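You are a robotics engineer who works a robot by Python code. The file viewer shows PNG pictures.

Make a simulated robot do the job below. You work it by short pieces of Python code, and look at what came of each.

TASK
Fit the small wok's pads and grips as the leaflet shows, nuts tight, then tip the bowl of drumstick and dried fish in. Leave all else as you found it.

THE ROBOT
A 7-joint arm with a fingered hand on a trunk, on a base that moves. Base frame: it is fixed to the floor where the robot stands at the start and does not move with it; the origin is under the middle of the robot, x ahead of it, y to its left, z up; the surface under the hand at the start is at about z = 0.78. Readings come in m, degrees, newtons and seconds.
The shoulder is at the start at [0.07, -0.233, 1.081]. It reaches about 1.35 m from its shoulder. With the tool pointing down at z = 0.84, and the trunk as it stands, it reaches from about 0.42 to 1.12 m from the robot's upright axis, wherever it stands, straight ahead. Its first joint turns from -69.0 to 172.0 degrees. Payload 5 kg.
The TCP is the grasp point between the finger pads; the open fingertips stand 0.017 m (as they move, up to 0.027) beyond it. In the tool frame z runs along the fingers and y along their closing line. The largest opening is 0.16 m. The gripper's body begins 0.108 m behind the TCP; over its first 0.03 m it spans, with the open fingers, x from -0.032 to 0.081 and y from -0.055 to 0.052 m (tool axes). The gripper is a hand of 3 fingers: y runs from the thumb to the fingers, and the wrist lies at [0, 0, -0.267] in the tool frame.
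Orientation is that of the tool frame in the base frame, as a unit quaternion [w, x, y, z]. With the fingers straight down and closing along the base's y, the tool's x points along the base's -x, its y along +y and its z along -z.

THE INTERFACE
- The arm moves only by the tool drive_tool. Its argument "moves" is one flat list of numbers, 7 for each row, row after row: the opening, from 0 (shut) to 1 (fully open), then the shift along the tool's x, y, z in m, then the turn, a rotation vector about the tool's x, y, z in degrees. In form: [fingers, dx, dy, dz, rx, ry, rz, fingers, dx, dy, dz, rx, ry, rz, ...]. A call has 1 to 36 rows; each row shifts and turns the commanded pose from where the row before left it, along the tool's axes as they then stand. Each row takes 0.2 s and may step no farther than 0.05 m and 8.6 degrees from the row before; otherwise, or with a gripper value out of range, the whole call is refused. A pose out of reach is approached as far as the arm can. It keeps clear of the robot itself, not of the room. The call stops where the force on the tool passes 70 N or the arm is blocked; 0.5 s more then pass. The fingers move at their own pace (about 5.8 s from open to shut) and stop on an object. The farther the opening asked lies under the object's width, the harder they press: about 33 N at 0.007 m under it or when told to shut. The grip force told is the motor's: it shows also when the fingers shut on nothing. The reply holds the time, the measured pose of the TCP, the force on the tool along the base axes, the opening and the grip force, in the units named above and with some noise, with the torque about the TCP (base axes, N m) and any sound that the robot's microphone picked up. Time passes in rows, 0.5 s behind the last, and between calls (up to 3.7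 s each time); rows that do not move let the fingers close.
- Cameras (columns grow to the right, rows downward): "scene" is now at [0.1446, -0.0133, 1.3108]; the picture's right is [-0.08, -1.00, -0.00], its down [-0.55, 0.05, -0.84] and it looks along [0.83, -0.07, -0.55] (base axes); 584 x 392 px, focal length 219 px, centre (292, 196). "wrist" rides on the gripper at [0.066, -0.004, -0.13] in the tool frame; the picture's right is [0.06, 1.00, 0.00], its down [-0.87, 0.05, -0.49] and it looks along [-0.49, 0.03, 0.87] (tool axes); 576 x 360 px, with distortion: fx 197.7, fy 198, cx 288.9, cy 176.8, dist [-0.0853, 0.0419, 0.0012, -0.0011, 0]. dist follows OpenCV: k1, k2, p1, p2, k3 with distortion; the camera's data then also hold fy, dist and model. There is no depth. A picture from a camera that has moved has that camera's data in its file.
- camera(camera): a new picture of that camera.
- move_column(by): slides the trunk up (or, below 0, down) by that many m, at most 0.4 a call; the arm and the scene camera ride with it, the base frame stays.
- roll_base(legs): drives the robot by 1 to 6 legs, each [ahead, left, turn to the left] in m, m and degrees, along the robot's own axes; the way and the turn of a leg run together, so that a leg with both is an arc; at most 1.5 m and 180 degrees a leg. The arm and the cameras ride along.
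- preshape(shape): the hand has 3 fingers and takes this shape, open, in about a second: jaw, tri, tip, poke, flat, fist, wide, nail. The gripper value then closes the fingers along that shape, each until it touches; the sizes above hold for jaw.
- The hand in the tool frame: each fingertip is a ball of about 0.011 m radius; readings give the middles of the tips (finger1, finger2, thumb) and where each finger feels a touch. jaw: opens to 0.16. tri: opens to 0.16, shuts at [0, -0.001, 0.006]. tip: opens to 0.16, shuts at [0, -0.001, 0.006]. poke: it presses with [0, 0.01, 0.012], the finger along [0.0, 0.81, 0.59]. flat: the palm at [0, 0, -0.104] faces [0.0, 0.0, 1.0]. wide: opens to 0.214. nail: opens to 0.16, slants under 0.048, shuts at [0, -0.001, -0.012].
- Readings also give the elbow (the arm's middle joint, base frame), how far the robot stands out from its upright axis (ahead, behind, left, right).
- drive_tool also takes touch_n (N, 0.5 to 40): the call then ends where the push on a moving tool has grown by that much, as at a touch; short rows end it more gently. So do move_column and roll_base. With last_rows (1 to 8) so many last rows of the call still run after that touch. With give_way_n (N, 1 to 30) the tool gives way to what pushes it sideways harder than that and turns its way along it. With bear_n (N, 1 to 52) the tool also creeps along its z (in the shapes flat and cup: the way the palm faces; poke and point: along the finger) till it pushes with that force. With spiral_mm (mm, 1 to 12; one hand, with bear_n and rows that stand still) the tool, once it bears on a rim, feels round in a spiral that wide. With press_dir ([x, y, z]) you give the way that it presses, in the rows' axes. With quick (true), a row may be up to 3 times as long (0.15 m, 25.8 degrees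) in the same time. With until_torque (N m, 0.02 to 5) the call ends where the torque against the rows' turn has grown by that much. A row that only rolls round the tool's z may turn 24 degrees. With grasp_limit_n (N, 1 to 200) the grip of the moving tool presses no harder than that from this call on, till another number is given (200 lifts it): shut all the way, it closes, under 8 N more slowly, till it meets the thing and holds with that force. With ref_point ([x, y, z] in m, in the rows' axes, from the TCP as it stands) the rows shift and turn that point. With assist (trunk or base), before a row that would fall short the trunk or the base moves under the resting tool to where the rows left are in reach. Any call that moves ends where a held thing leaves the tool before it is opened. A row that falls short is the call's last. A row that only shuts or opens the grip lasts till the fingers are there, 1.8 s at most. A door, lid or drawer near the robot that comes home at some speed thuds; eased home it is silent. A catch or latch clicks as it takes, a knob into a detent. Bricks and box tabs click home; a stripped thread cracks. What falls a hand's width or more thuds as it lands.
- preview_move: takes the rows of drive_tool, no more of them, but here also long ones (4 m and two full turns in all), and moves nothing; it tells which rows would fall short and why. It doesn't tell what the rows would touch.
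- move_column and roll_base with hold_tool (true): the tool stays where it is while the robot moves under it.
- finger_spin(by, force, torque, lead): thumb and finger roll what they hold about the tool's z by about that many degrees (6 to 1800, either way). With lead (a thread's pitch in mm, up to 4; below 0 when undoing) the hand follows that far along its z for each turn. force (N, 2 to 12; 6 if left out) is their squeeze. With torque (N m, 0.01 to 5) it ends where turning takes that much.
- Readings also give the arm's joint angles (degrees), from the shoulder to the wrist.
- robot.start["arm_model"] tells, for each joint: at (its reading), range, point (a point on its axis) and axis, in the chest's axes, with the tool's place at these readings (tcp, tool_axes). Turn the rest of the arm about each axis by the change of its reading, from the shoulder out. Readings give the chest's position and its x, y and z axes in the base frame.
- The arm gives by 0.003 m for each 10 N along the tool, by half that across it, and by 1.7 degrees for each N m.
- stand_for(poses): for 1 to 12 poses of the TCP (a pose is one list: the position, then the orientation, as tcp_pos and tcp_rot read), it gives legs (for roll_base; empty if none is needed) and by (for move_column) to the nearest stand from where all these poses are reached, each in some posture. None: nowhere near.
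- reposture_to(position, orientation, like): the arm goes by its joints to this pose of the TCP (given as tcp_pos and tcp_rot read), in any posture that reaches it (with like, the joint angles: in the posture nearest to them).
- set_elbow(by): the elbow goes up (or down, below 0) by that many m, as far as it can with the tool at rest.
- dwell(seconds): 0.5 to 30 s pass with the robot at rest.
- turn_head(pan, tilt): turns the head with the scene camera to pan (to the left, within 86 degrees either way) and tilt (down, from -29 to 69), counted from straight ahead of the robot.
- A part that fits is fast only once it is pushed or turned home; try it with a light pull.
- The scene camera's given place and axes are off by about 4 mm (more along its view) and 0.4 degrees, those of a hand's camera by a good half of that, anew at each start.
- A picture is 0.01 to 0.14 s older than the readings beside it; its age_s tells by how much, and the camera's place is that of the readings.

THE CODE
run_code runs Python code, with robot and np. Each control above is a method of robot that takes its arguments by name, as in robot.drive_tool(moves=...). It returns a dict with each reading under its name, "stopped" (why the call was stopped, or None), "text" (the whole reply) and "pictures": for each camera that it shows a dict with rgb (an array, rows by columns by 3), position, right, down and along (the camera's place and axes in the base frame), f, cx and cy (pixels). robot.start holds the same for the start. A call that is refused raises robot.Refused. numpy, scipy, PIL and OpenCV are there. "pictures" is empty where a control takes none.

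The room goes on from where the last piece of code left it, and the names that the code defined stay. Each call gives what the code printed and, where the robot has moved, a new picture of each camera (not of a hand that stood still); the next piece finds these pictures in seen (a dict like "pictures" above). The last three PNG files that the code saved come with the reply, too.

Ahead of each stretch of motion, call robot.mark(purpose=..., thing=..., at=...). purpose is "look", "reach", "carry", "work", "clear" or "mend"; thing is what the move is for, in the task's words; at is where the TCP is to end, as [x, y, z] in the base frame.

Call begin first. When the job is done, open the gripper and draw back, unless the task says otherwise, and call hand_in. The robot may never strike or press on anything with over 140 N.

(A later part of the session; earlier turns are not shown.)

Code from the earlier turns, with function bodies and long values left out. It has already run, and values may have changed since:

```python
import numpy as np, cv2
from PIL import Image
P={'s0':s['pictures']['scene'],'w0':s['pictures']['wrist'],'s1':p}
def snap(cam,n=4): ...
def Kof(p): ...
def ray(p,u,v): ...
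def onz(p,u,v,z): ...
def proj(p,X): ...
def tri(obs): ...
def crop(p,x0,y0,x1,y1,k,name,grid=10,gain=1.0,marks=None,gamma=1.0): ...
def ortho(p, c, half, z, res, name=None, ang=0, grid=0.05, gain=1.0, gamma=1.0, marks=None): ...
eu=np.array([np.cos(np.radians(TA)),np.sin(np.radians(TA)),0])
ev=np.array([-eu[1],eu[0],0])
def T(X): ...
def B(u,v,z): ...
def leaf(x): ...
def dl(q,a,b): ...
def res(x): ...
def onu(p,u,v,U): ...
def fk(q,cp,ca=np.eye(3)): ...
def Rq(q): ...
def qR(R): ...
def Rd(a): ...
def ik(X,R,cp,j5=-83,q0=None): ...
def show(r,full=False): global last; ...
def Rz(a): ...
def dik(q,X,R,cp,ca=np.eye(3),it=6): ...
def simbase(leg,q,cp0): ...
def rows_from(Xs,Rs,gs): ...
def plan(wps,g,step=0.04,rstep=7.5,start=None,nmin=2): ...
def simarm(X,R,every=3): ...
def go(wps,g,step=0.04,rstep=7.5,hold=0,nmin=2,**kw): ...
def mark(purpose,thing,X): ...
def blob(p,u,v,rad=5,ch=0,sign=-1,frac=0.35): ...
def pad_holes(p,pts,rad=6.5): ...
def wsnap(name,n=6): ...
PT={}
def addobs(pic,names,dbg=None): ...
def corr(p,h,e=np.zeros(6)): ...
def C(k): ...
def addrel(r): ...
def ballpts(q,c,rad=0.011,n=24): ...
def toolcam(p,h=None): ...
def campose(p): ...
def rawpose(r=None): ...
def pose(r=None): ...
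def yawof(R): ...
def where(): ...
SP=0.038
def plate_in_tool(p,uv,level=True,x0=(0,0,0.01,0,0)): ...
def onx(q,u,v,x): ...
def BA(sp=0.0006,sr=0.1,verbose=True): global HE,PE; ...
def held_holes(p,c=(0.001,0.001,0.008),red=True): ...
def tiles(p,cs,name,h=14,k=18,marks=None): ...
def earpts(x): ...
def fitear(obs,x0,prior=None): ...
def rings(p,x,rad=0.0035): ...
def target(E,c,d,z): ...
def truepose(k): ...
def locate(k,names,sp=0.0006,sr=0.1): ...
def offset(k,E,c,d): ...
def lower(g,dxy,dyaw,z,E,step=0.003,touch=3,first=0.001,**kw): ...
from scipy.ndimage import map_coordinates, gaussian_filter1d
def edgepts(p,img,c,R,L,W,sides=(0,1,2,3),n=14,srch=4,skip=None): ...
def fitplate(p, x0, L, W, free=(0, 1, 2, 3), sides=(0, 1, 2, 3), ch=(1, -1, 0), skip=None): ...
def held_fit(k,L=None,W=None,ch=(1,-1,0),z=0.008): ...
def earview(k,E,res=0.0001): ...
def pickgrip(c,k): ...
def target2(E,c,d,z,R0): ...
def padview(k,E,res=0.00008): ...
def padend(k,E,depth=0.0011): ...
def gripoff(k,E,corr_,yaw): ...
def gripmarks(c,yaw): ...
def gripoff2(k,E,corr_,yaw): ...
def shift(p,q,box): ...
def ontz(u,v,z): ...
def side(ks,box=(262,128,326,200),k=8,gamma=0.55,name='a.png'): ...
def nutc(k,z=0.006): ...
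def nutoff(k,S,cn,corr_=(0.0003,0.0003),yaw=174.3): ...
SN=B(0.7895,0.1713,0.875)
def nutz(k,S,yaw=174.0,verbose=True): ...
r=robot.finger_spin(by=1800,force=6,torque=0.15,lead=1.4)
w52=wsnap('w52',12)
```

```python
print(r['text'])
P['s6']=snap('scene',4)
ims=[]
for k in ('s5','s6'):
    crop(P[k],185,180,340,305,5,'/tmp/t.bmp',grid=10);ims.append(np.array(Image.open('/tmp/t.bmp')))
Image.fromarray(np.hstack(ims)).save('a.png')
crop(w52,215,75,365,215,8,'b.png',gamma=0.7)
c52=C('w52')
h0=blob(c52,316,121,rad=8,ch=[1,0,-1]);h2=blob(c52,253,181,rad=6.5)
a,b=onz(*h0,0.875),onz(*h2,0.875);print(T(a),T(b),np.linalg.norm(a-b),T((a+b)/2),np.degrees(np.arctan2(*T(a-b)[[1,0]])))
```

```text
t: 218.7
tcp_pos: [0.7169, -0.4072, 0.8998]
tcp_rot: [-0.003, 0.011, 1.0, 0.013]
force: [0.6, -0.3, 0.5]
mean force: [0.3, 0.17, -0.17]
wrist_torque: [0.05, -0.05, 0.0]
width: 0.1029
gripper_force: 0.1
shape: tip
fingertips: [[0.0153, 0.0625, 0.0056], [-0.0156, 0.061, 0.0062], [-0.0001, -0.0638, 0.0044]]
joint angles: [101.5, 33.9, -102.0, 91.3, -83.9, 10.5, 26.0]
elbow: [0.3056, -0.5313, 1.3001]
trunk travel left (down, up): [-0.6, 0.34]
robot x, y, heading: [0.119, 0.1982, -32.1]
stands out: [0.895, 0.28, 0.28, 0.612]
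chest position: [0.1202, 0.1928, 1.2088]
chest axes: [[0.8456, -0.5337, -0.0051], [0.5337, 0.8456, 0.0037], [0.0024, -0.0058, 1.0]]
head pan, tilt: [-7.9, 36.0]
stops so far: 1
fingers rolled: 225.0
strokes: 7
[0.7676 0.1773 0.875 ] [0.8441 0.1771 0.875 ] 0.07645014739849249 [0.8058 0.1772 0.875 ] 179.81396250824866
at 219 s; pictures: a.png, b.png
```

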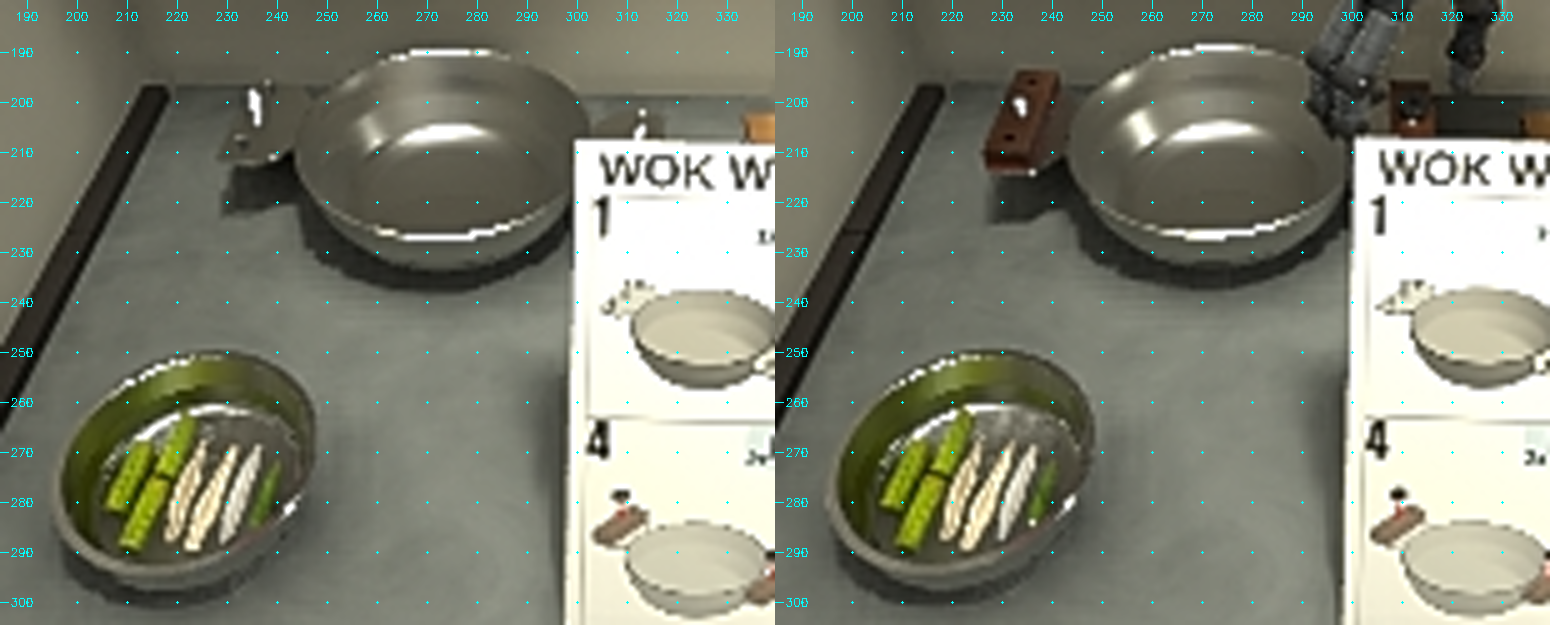

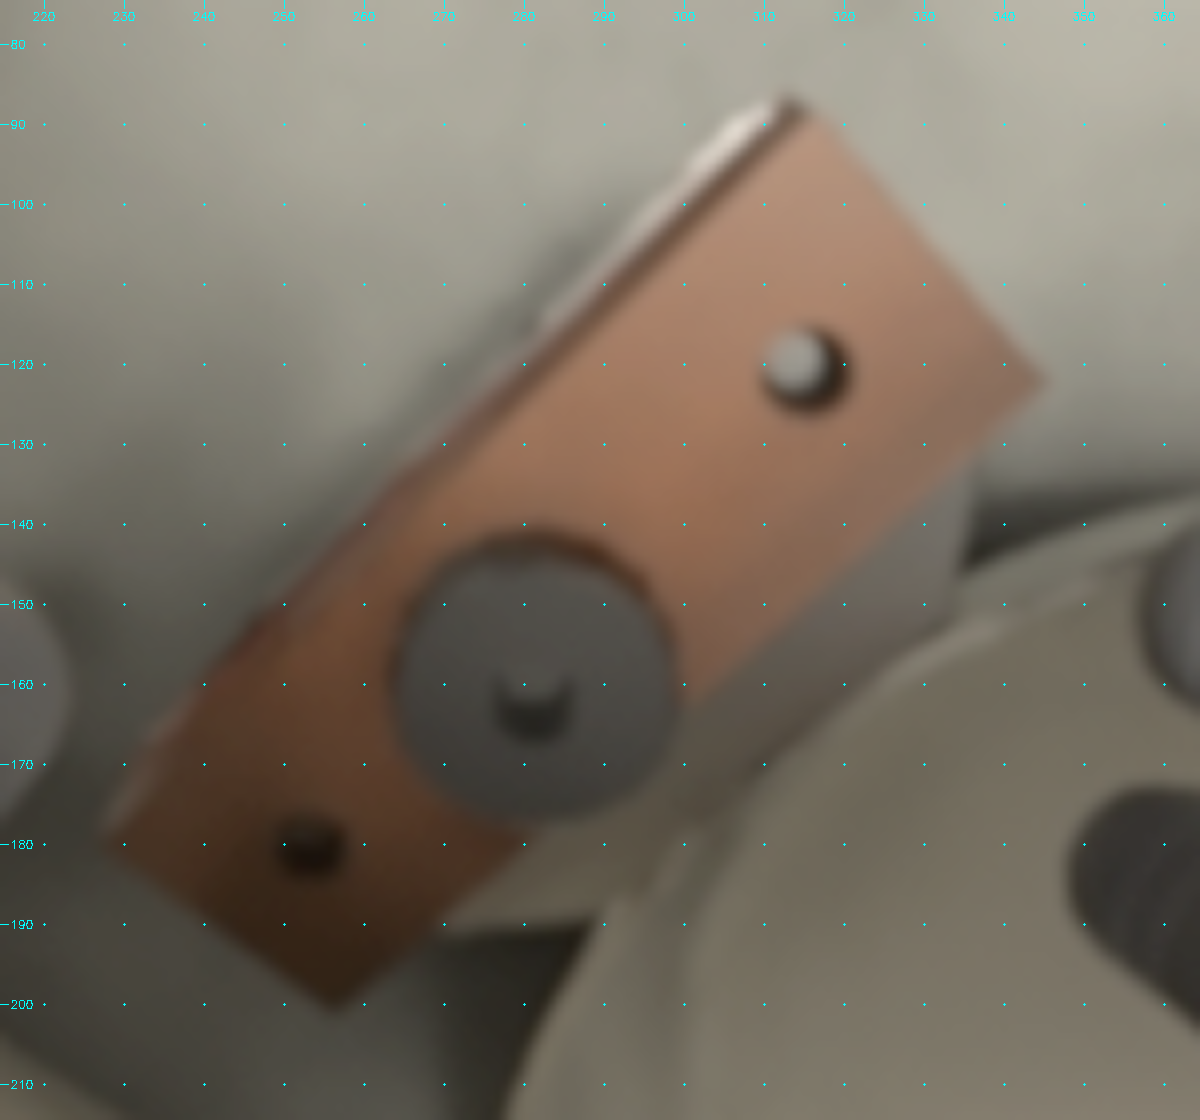

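```python
SN=(a+b)/2; WY=179.8
print('nut hole',[T(onz(c52,281.2,162.3,z)) for z in (0.892,0.894,0.896)])
CN=np.array([0.0003,0.0027,0.0])
def roll_rows(g,deg,step=22):
    n=int(np.ceil(abs(deg)/step))+1; w=np.ones(n); w[0]=w[-1]=0.5; w*=deg/w.sum()
    return [x for a in w for x in (g,0,0,0,0,0,float(a))]
R=Rd(245); G=SN-R@CN; G[2]=0.8975
mark('mend','first nut',G)
r=go([(G,R)],0.21,0.01,8.4); where()
r=robot.drive_tool(moves=roll_rows(0.21,-115)+[0.21,0,0,0,0,0,0],ref_point=list(map(float,CN))); show(r); where()
w53=wsnap('w53',12); crop(w53,215,75,365,215,8,'a.png',gamma=0.7)
```

```text
nut hole [array([0.807 , 0.1774, 0.892 ]), array([0.8063, 0.1767, 0.894 ]), array([0.8056, 0.1761, 0.896 ])]
t 220.3 stop None | uvz [0.8088 0.177  0.8977] yaw 244.9 z-axis [ 0.    -0.003 -1.   ] | F [-0.7 -0.6  0.1] M [-0.01  0.    0.01] w 0.0345 gf 0.1
   q [112.3, 30.7, -120.2, 93.6, -70.6, 17.3, 6.0] elbow [ 0.57 -0.16  1.38] chest z 1.2107
    fingertips: [[0.0149, 0.0263, 0.006], [-0.0143, 0.0264, 0.0057], [0.0001, -0.029, 0.0039]]
    joints allow a turn about the tool's z of: [170.0, -180.0]
    stops so far: 1
   cam-tcp [0.8092 0.1757 0.8973] yaw 244.97 z [ 0.0029 -0.0036 -1.    ]
t 222.4 stop None | uvz [0.8054 0.1812 0.8977] yaw 360.0 z-axis [ 0.003 -0.003 -1.   ] | F [ 0.4 -0.6 -0.1] M [-0.05  0.05  0.01] w 0.0333 gf 0.1
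   q [118.3, 27.2, -130.6, 95.2, -61.3, 22.0, -105.1] elbow [ 0.56 -0.13  1.43] chest z 1.2104
    fingertips: [[0.0148, 0.0275, 0.0057], [-0.0151, 0.0271, 0.0058], [0.0002, -0.0289, 0.0046]]
    joints allow a turn about the tool's z of: [280.0, -70.0]
    stops so far: 1
   cam-tcp [0.8065 0.1811 0.8984] yaw 0.03 z [ 0.0041 -0.0009 -1.    ]
at 222 s; pictures: scene, wrist, a.png
```

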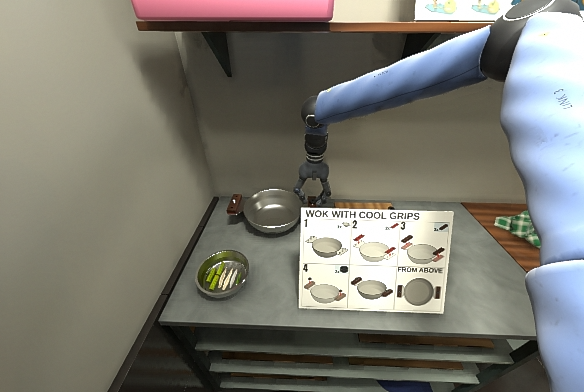

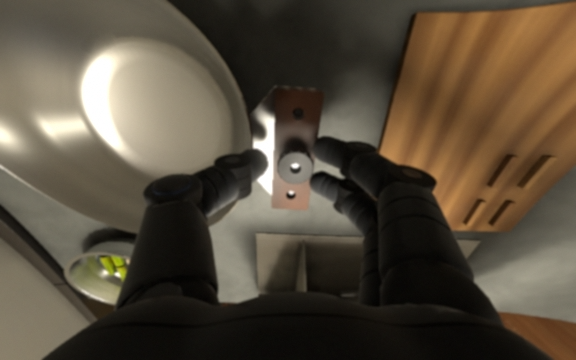

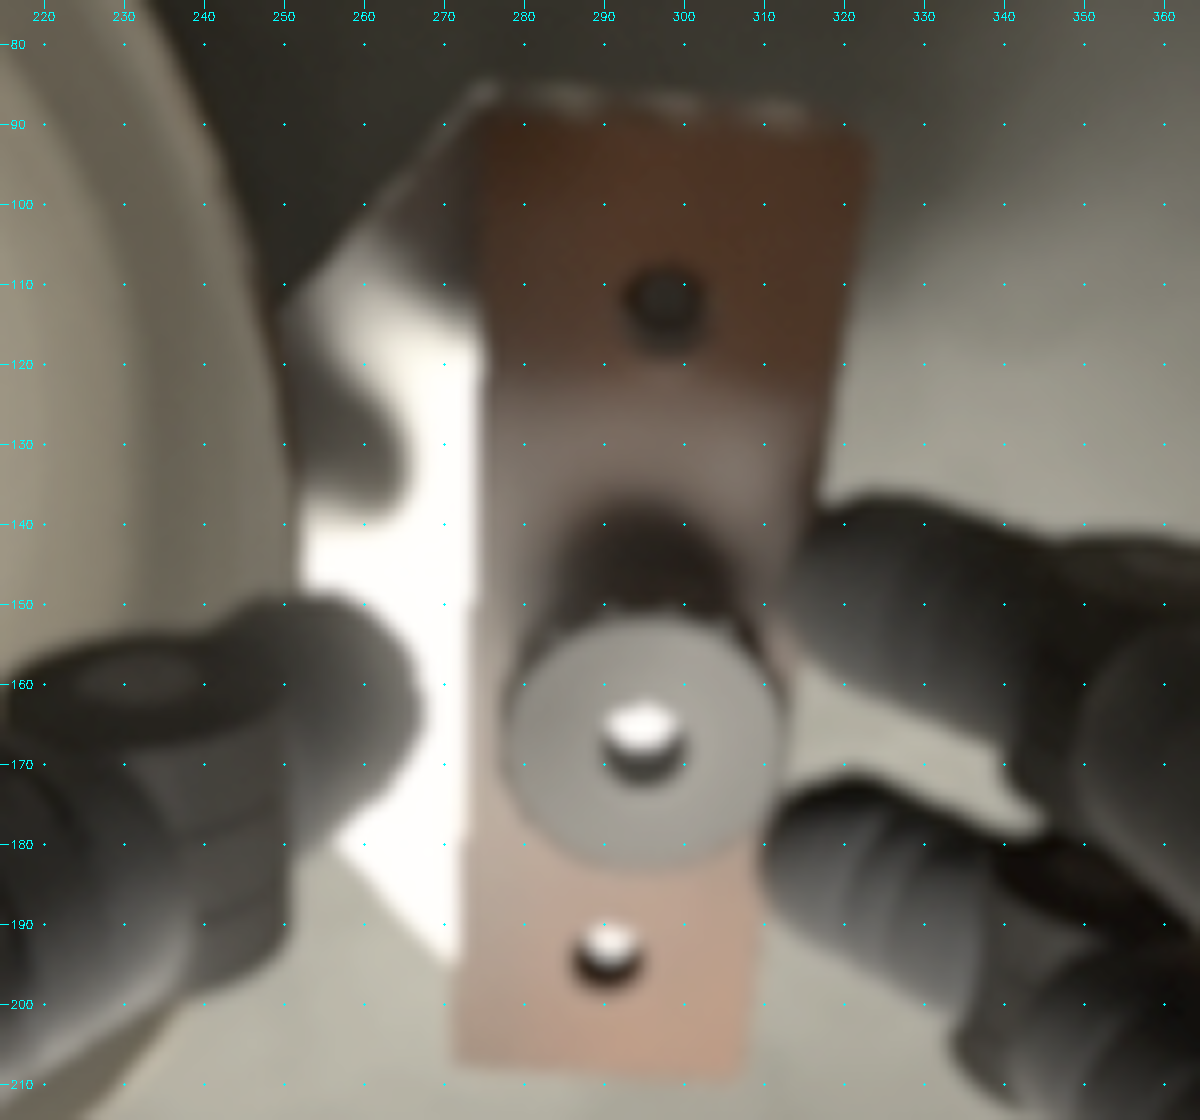

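```python
c53=C('w53')
a,b=onz(c53,297.6,113,0.875),onz(c53,290.4,194.3,0.875);print(np.linalg.norm(a-b),T((a+b)/2),[T(onz(c53,295,167.6,z)) for z in (0.892,0.894,0.896)])
cn=ontz(295,167.6,0.0043);print(cn)
e=cn-CN
mark('work','first nut',np.r_[SN[:2],0.894])
r=robot.drive_tool(moves=[0.17,float(e[0]),float(e[1]),0.0005,0,0,0]+[0.06,0,0,0,0,0,0]*3,grasp_limit_n=10); show(r); where()
w54=wsnap('w54',8)
r=robot.drive_tool(moves=roll_rows(0.06,180,15)+[0.06,0,0,0,0,0,0]*3,ref_point=list(map(float,CN)),bear_n=2,until_torque=0.15); show(r); where()
w55=wsnap('w55',12); nutz('w55',SN,WY); side(['w53','w54','w55'])
```

```text
0.07655115763933827 [0.805  0.1774 0.875 ] [array([0.8042, 0.1767, 0.892 ]), array([0.8052, 0.1768, 0.894 ]), array([0.8062, 0.177 , 0.896 ])]
[-0.0013  0.0043  0.0043]
t 223.9 stop None | uvz [0.8047 0.1794 0.8977] yaw 359.9 z-axis [ 0.005 -0.002 -1.   ] | F [2.1 1.9 0.2] M [ 0.01 -0.   -0.02] w 0.0167 gf 10.0
   q [117.2, 28.2, -128.6, 95.4, -63.1, 20.9, -105.7] elbow [ 0.56 -0.15  1.42] chest z 1.2107
    mean force: [2.19, 1.3, 0.98]
    fingertips: [[0.0151, 0.02, 0.007], [-0.0155, 0.0179, 0.0057], [-0.0001, -0.0212, 0.0053]]
    touch: [[0.0101, 0.0149, 0.0064], [-0.0082, 0.0114, 0.0057], [0.0021, -0.0109, 0.006]]
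    joints allow a turn about the tool's z of: [280.0, -70.0]
    stops so far: 1
   cam-tcp [0.8049 0.1779 0.8963] yaw 359.97 z [ 0.006 -0.001 -1.   ]
t 227.4 stop None | uvz [0.8047 0.1735 0.8966] yaw 180.0 z-axis [ 0.     0.004 -1.   ] | F [ 1.2 -2.2  1.6] M [0.01 0.08 0.05] w 0.0168 gf 10.2
   q [102.6, 34.5, -104.0, 92.5, -82.6, 9.7, 67.5] elbow [ 0.58 -0.19  1.31] chest z 1.2105
    mean force: [-0.64, -1.89, 1.81]
    fingertips: [[0.015, 0.0198, 0.0054], [-0.0155, 0.0179, 0.0057], [-0.0004, -0.0199, 0.0046]]
    touch: [[0.0109, 0.015, 0.0092], [-0.0076, 0.0133, 0.0059], [0.0013, -0.0105, 0.0053]]
    joints allow a turn about the tool's z of: [100.0, -250.0]
    stops so far: 1
   cam-tcp [0.8041 0.1717 0.8954] yaw 179.92 z [ 0.0003  0.0013 -1.    ]
w55 stud [0.8036 0.176  0.875 ] nut top over grip mm 19.3
at 227 s; pictures: scene, wrist, a.png
```

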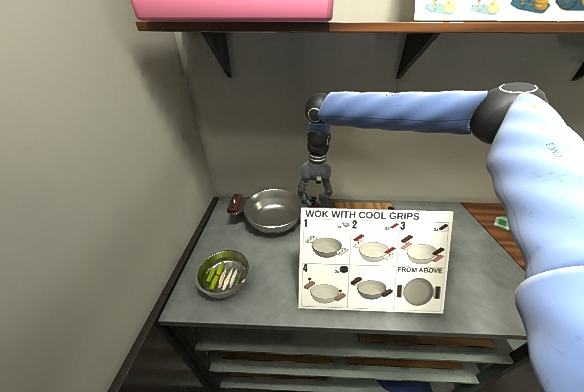

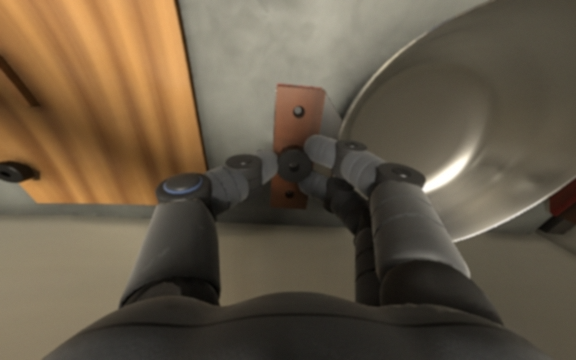

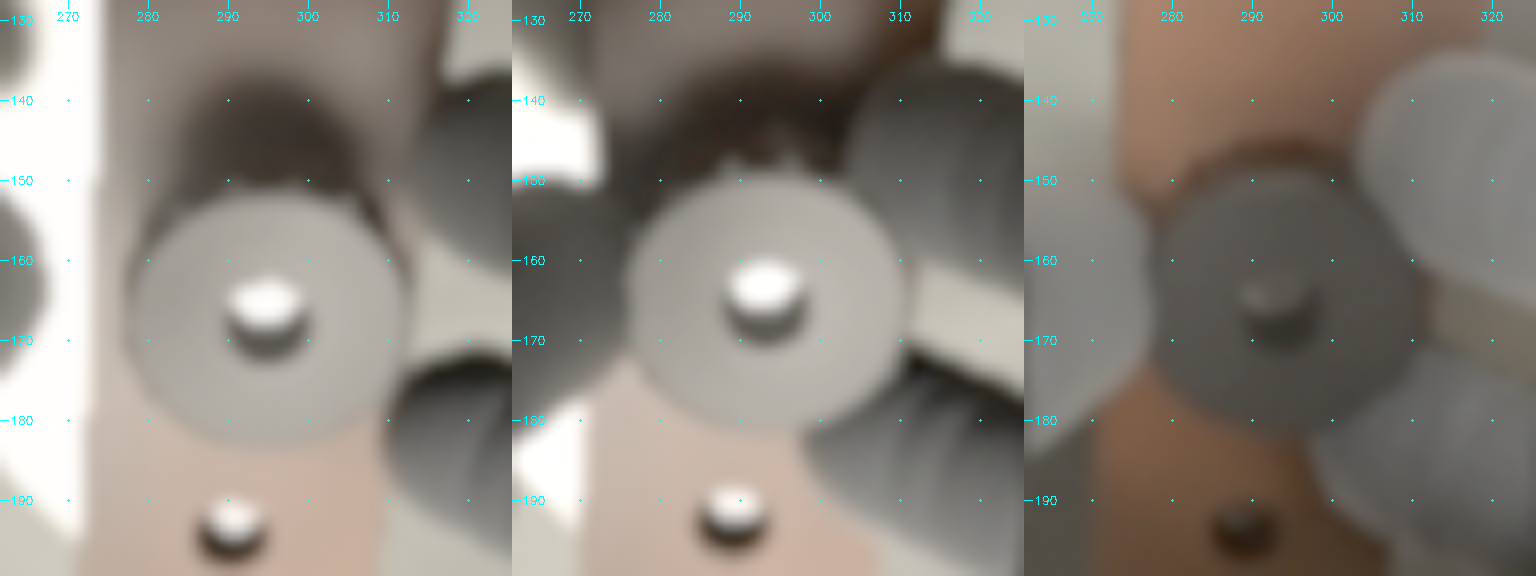

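```python
CN=np.array([0.0004,0.0029,0.0]); RP=list(map(float,CN))
def turn(deg,tq=0.15,step=20,bear=1.5,g=0.06,**kw):
    r=robot.drive_tool(moves=roll_rows(g,deg,step),ref_point=RP,bear_n=bear,until_torque=tq,**kw); brief(r); return r
def brief(r):
    global last
    last=r;X,R=pose()
    print('t',r['t'],T(X).round(4),'axis',T(X+R@CN)[:2].round(4),'yaw %.1f'%yawof(R),'F',T(r.get('mean force',r['force'])).round(1),'Mz',r['wrist_torque'][2],'w',r['width'],'gf',r['gripper_force'],'j7',r['joint angles'][6],'el',T(r['elbow']).round(2),'|',(r['stopped'] or '')[:90])
    for l in r['text'].split('\n'):
        if any(w in l for w in('sound','leant','heard','click','crack','slip','left the')): print('    ',l)
def windback(deg,z):
    X,R=pose(); dz=float(np.clip(X[2]-z,-0.002,0.002))
    r=robot.drive_tool(moves=[0.2,0,0,0,0,0,0, 0.2,0,0,dz,0,0,0]+roll_rows(0.2,-deg,23.5)+[0.2,0,0,0,0,0,0],ref_point=RP); brief(r); return r
def grab(lim=10):
    r=robot.drive_tool(moves=[0.06,0,0,0,0,0,0]*2,grasp_limit_n=lim); brief(r); return r
r=turn(85)
ks=[]
for i in range(2):
    if r['stopped']: break
    windback(265,0.8955-0.0005*i); k='n1_%d'%i; wsnap(k,8); ks.append(k)
    grab(); r=turn(265)
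side(['w53']+ks,box=(262,100,326,204))
```

```text
t 228.9 [0.802  0.1728 0.8964] axis [0.8038 0.1751] yaw 134.3 F [ 0.6 -1.5  1.9] Mz -0.05 w 0.0166 gf 9.9 j7 113.2 el [ 0.58 -0.19  1.29] | stopped in row 5: the torque grew by the amount asked; the commanded pose is now the measu
at 229 s; pictures: scene, wrist, a.png
```

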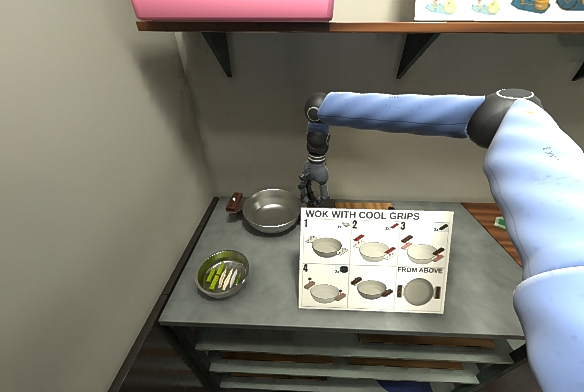

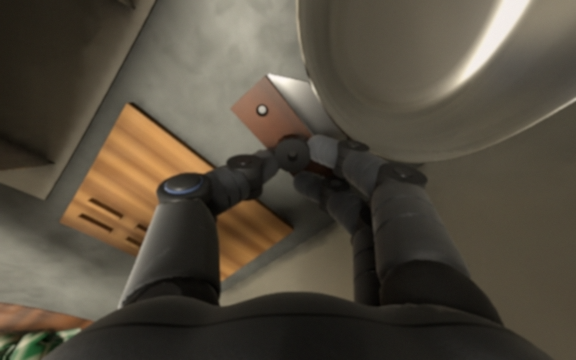

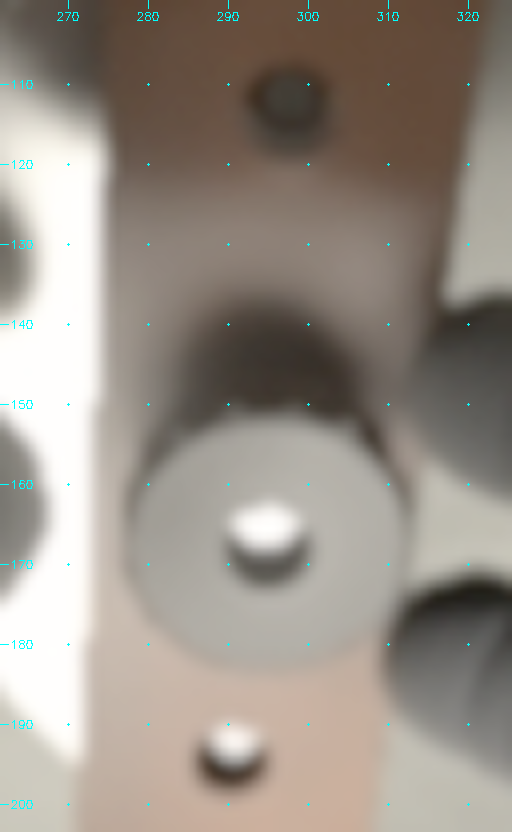

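```python
show(r); w56=wsnap('w56',12); crop(w56,215,65,365,215,8,'a.png',gamma=0.6)
P['s7']=snap('scene',4)
ims=[]
for k in ('s6','s7'):
    crop(P[k],215,170,335,245,7,'/tmp/t.bmp',grid=10);ims.append(np.array(Image.open('/tmp/t.bmp')))
Image.fromarray(np.hstack(ims)).save('b.png')
```

```text
t 228.9 stop stopped in row 5: the torque grew by the amount asked; the commanded pose is now the measured one | uvz [0.8018 0.1736 0.897 ] yaw 134.4 z-axis [-0.    -0.004 -1.   ] | F [ 0.6 -1.5  1.9] M [ 0.07 -0.05 -0.05] w 0.0166 gf 9.9
   q [101.0, 34.6, -101.3, 92.4, -84.8, 8.5, 113.2] elbow [ 0.58 -0.19  1.29] chest z 1.2104
    fingertips: [[0.0154, 0.0227, 0.0074], [-0.0148, 0.0129, 0.0043], [-0.0004, -0.0199, 0.0046]]
    touch: [[0.0118, 0.0158, 0.0099], -, [0.0032, -0.011, 0.0055]]
    joints allow a turn about the tool's z of: [60.0, -300.0]
    stops so far: 1
    stopped in row 5: the torque grew by the amount asked; the commanded pose is now the measured one
at 229 s; pictures: a.png, b.png
```

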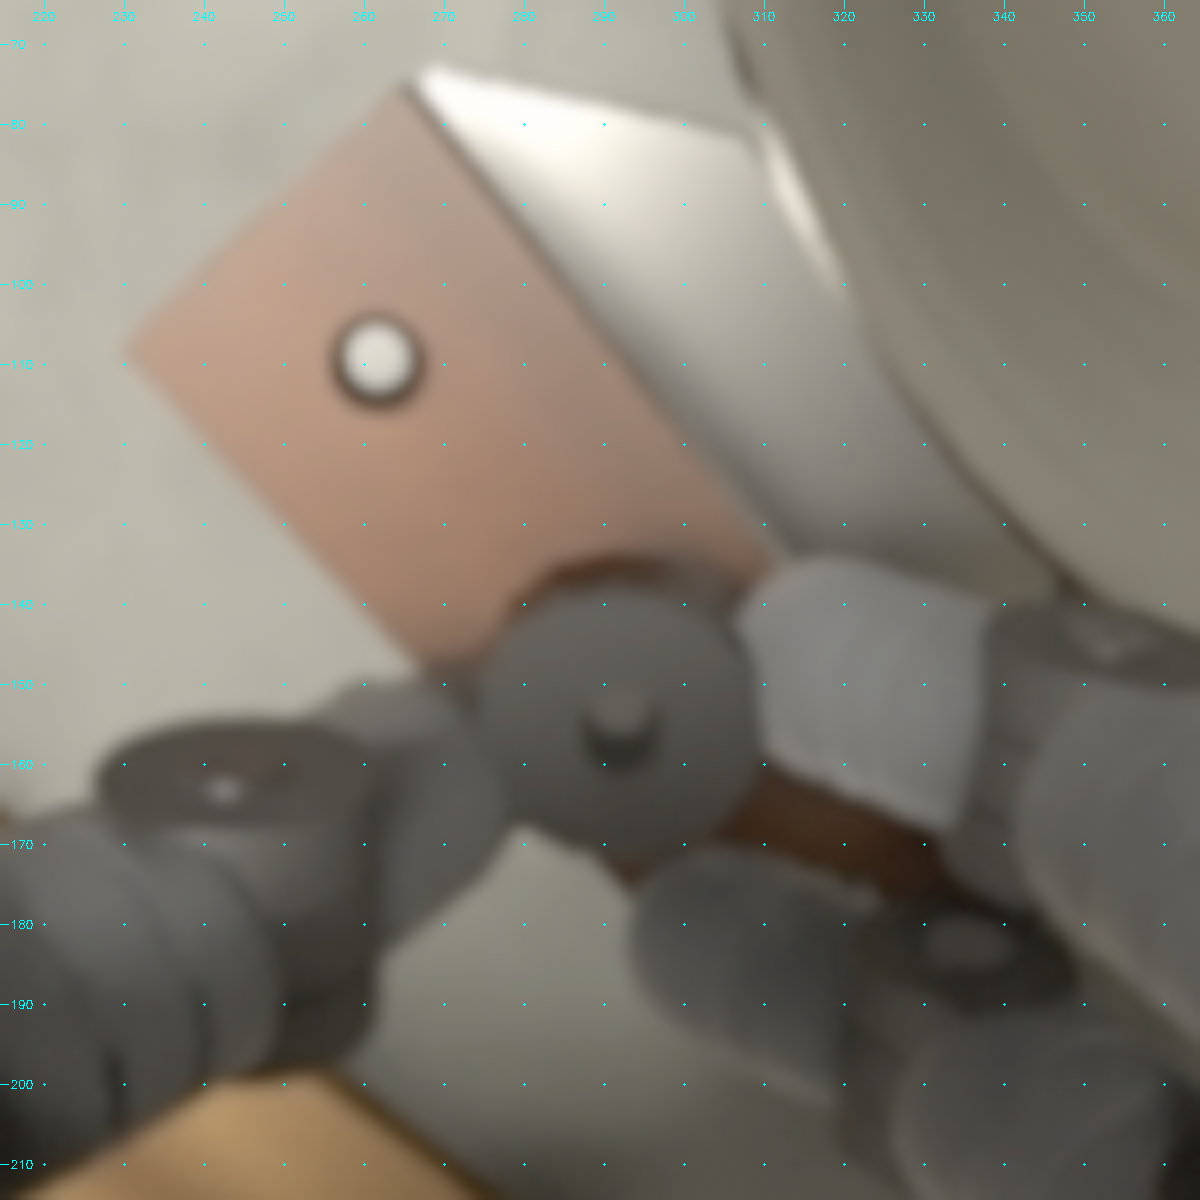

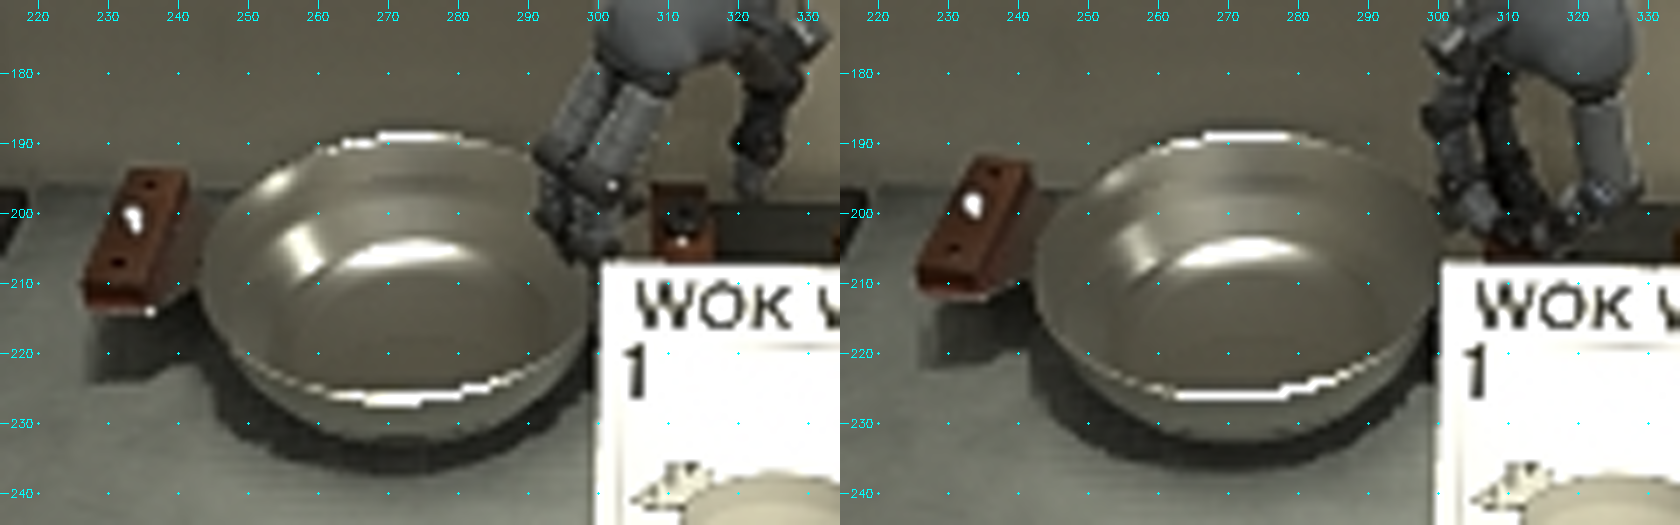

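```python
def cylmarks(p,cxy,z0,z1,rad=0.0135,n=16):
    t=np.linspace(0,2*np.pi,n,endpoint=False)[:,None];ring=rad*(np.cos(t)*eu+np.sin(t)*ev)
    return np.vstack([proj(p,np.r_[cxy[:2],z]+ring) for z in (z0,z1)]+[proj(p,np.r_[cxy[:2],z1])])
ims=[]
for k,n in (('w17','n2'),('w10','n2'),('w44','n2'),('w8','n1'),('w7','n1'),('w12','n1'),('w4','n1'),('w6','n2')):
    p=C(k);u,v=proj(p,PT[n]-[0,0,0.007])[0];h=42 if k=='w17' else 28 if n=='n2' else 21;x0=max(0,int(u)-h);y0=max(0,int(v)-h)
    crop(p,x0,y0,x0+2*h,y0+2*h,420/(2*h),'/tmp/t.bmp',grid=0,gamma=0.55,marks=cylmarks(p,PT[n],0.7922,0.8075));ims.append(np.array(Image.open('/tmp/t.bmp')))
Image.fromarray(np.vstack([np.hstack(ims[:4]),np.hstack(ims[4:])])).save('a.png')
ims=[]
for k,S in (('w52',B(0.8060,0.1768,0)),('w53',B(0.8051,0.177,0)),('w55',B(0.8036,0.176,0))):
    p=C(k);u,v=proj(p,S+[0,0,0.888])[0];h=28;x0=int(u)-h;y0=int(v)-h
    crop(p,x0,y0,x0+2*h,y0+2*h,10,'/tmp/t.bmp',grid=0,gamma=0.55,marks=cylmarks(p,S,0.8757,0.8942));ims.append(np.array(Image.open('/tmp/t.bmp')))
Image.fromarray(np.hstack(ims)).save('b.png')
```

```text
at 229 s; pictures: a.png, b.png
```

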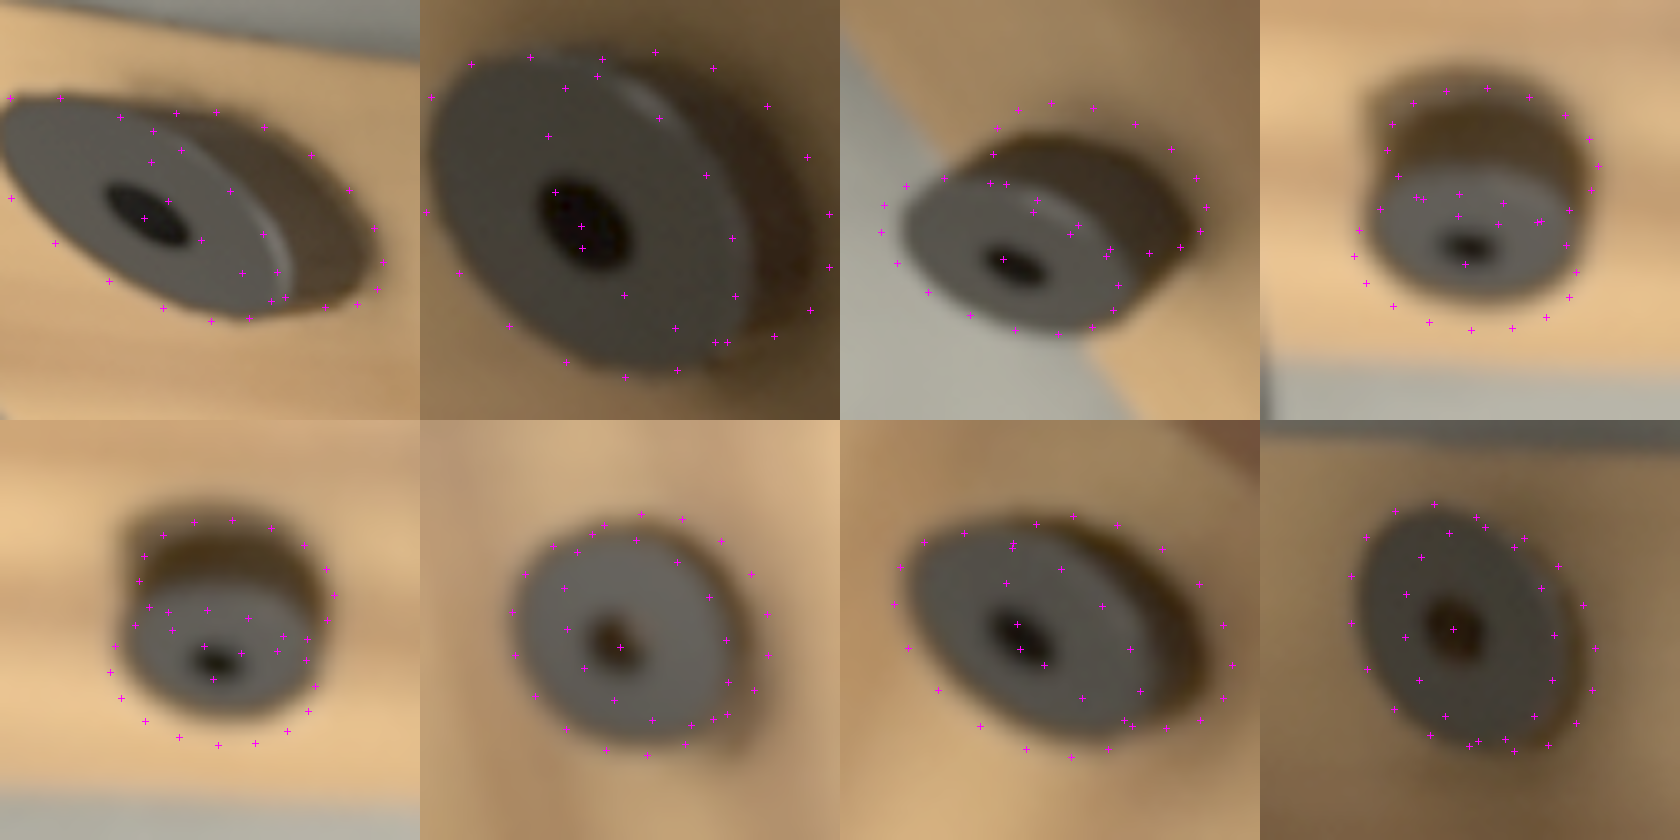

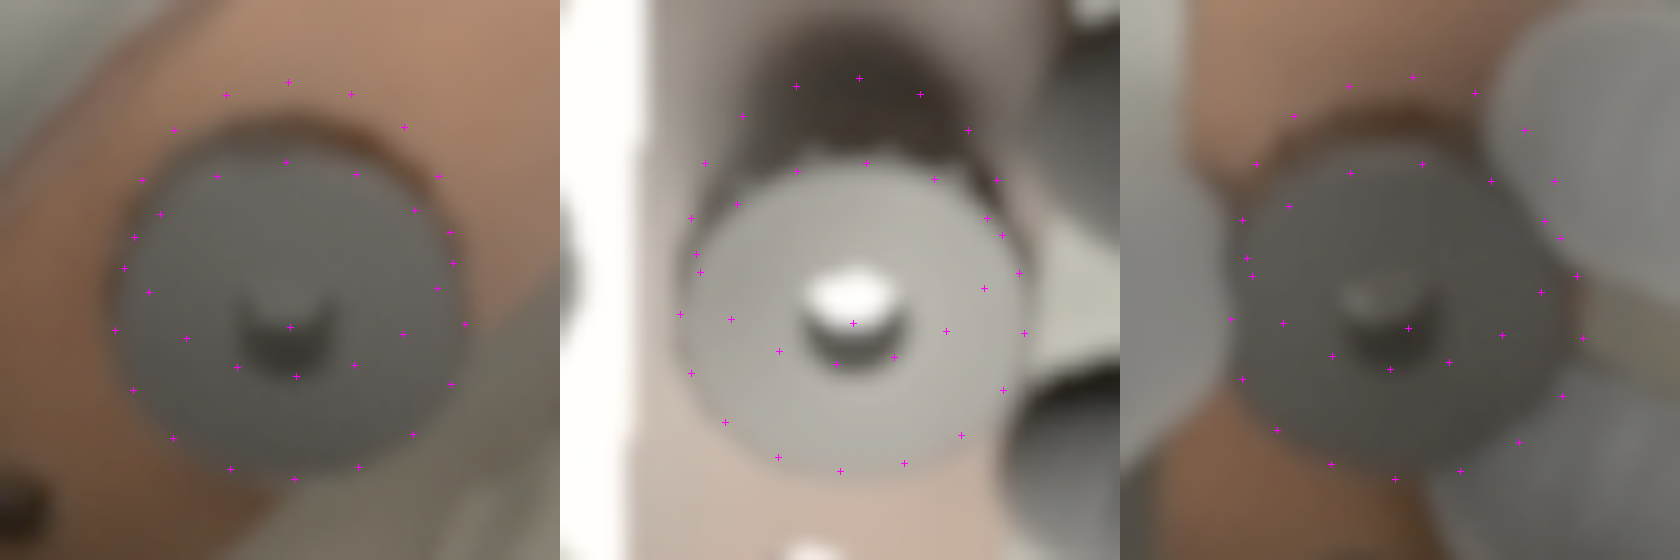

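```python
c56=C('w56'); S=onz(c56,292.2,156.0,0.8942); print(T(S))
X,R=pose(); e=R.T@(S-X)-CN
mark('mend','first nut',np.r_[S[:2],0.896])
r=robot.drive_tool(moves=[0.22,0,0,0,0,0,0, 0.22,float(e[0])/2,float(e[1])/2,0,0,0,0, 0.22,float(e[0])/2,float(e[1])/2,0.0005,0,0,0]+roll_rows(0.22,-(360-yawof(R)),22)+[0.22,0,0,0,0,0,0]*2,ref_point=RP); show(r); where()
w57=wsnap('w57',12); crop(w57,215,75,365,215,8,'a.png',gamma=0.7)
```

```text
[0.7964 0.1804 0.8942]
t 233.4 stop None | uvz [0.797  0.184  0.8964] yaw 360.0 z-axis [ 0.  0. -1.] | F [4.3 1.1 0.3] M [-0.04 -0.03 -0.19] w 0.0383 gf 10.0
   q [118.2, 27.5, -130.1, 96.4, -61.4, 21.4, -104.3] elbow [ 0.56 -0.14  1.43] chest z 1.211
    mean force: [3.97, -1.42, 0.79]
    fingertips: [[0.015, 0.0368, 0.0077], [-0.0159, 0.0207, 0.0038], [0.0002, -0.0304, 0.0037]]
    touch: [[0.0086, 0.0368, 0.0186], -, [-0.0064, -0.0262, 0.0089]]
    joints allow a turn about the tool's z of: [280.0, -70.0]
    stops so far: 1
   cam-tcp [0.7979 0.1831 0.8951] yaw 359.99 z [ 0.001  -0.0015 -1.    ]
at 233 s; pictures: scene, wrist, a.png
```

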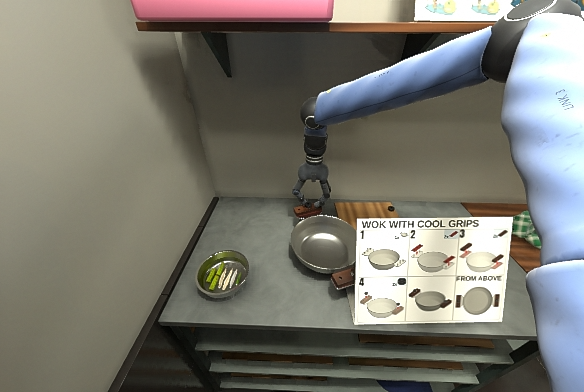

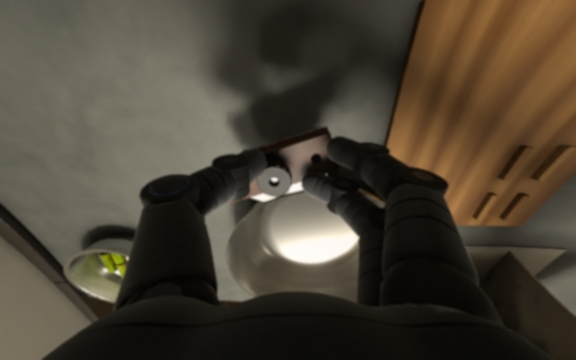

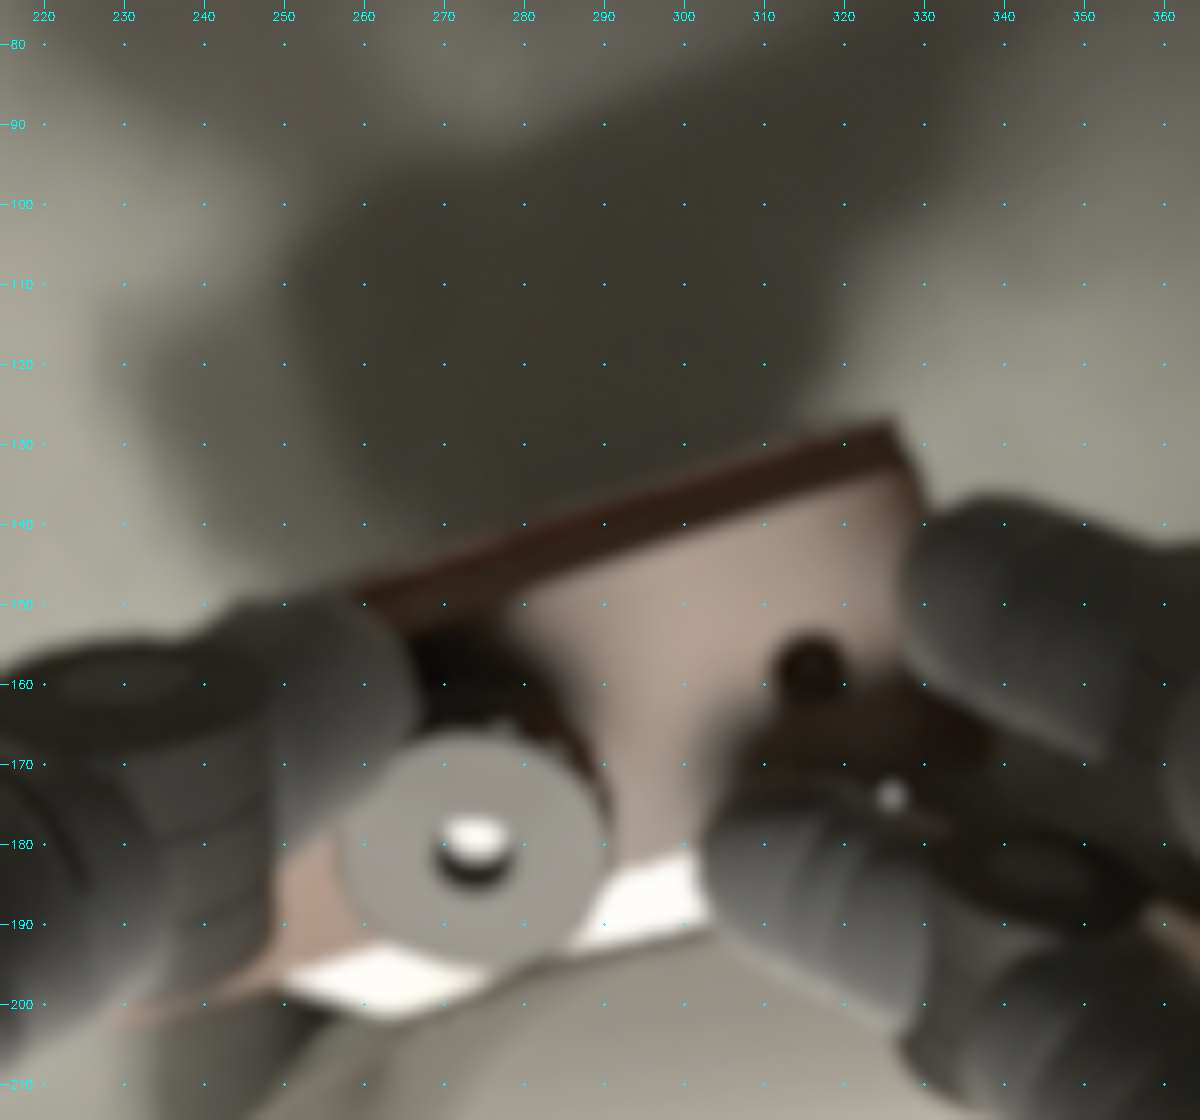

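```python
P['s8']=snap('scene',4)
crop(P['s8'],270,170,560,345,6,'a.png',grid=10)
crop(w57,0,0,576,360,3,'b.png',grid=20,gamma=0.6)
crop(P['s5'],270,170,560,345,6,'c.png',grid=10)
print(r['text'])
```

```text
t: 233.4
tcp_pos: [0.7123, -0.4021, 0.8964]
tcp_rot: [0.0, 0.932, -0.362, 0.0]
force: [3.9, -2.1, 0.3]
mean force: [3.97, -1.42, 0.79]
wrist_torque: [-0.05, 0.01, -0.19]
width: 0.0383
gripper_force: 10.0
shape: tip
fingertips: [[0.015, 0.0368, 0.0077], [-0.0159, 0.0207, 0.0038], [0.0002, -0.0304, 0.0037]]
touch: [[0.0086, 0.0368, 0.0186], -, [-0.0064, -0.0262, 0.0089]]
joint angles: [118.2, 27.5, -130.1, 96.4, -61.4, 21.4, -104.3]
elbow: [0.3179, -0.478, 1.4327]
joints allow a turn about the tool's z of: [280.0, -70.0]
trunk travel left (down, up): [-0.601, 0.339]
robot x, y, heading: [0.119, 0.1981, -32.1]
stands out: [0.915, 0.28, 0.28, 0.571]
chest position: [0.1207, 0.1936, 1.211]
chest axes: [[0.8456, -0.5338, -0.0053], [0.5338, 0.8456, 0.0031], [0.0028, -0.0055, 1.0]]
head pan, tilt: [-7.9, 36.0]
stops so far: 1
at 233 s; pictures: a.png, b.png, c.png
```

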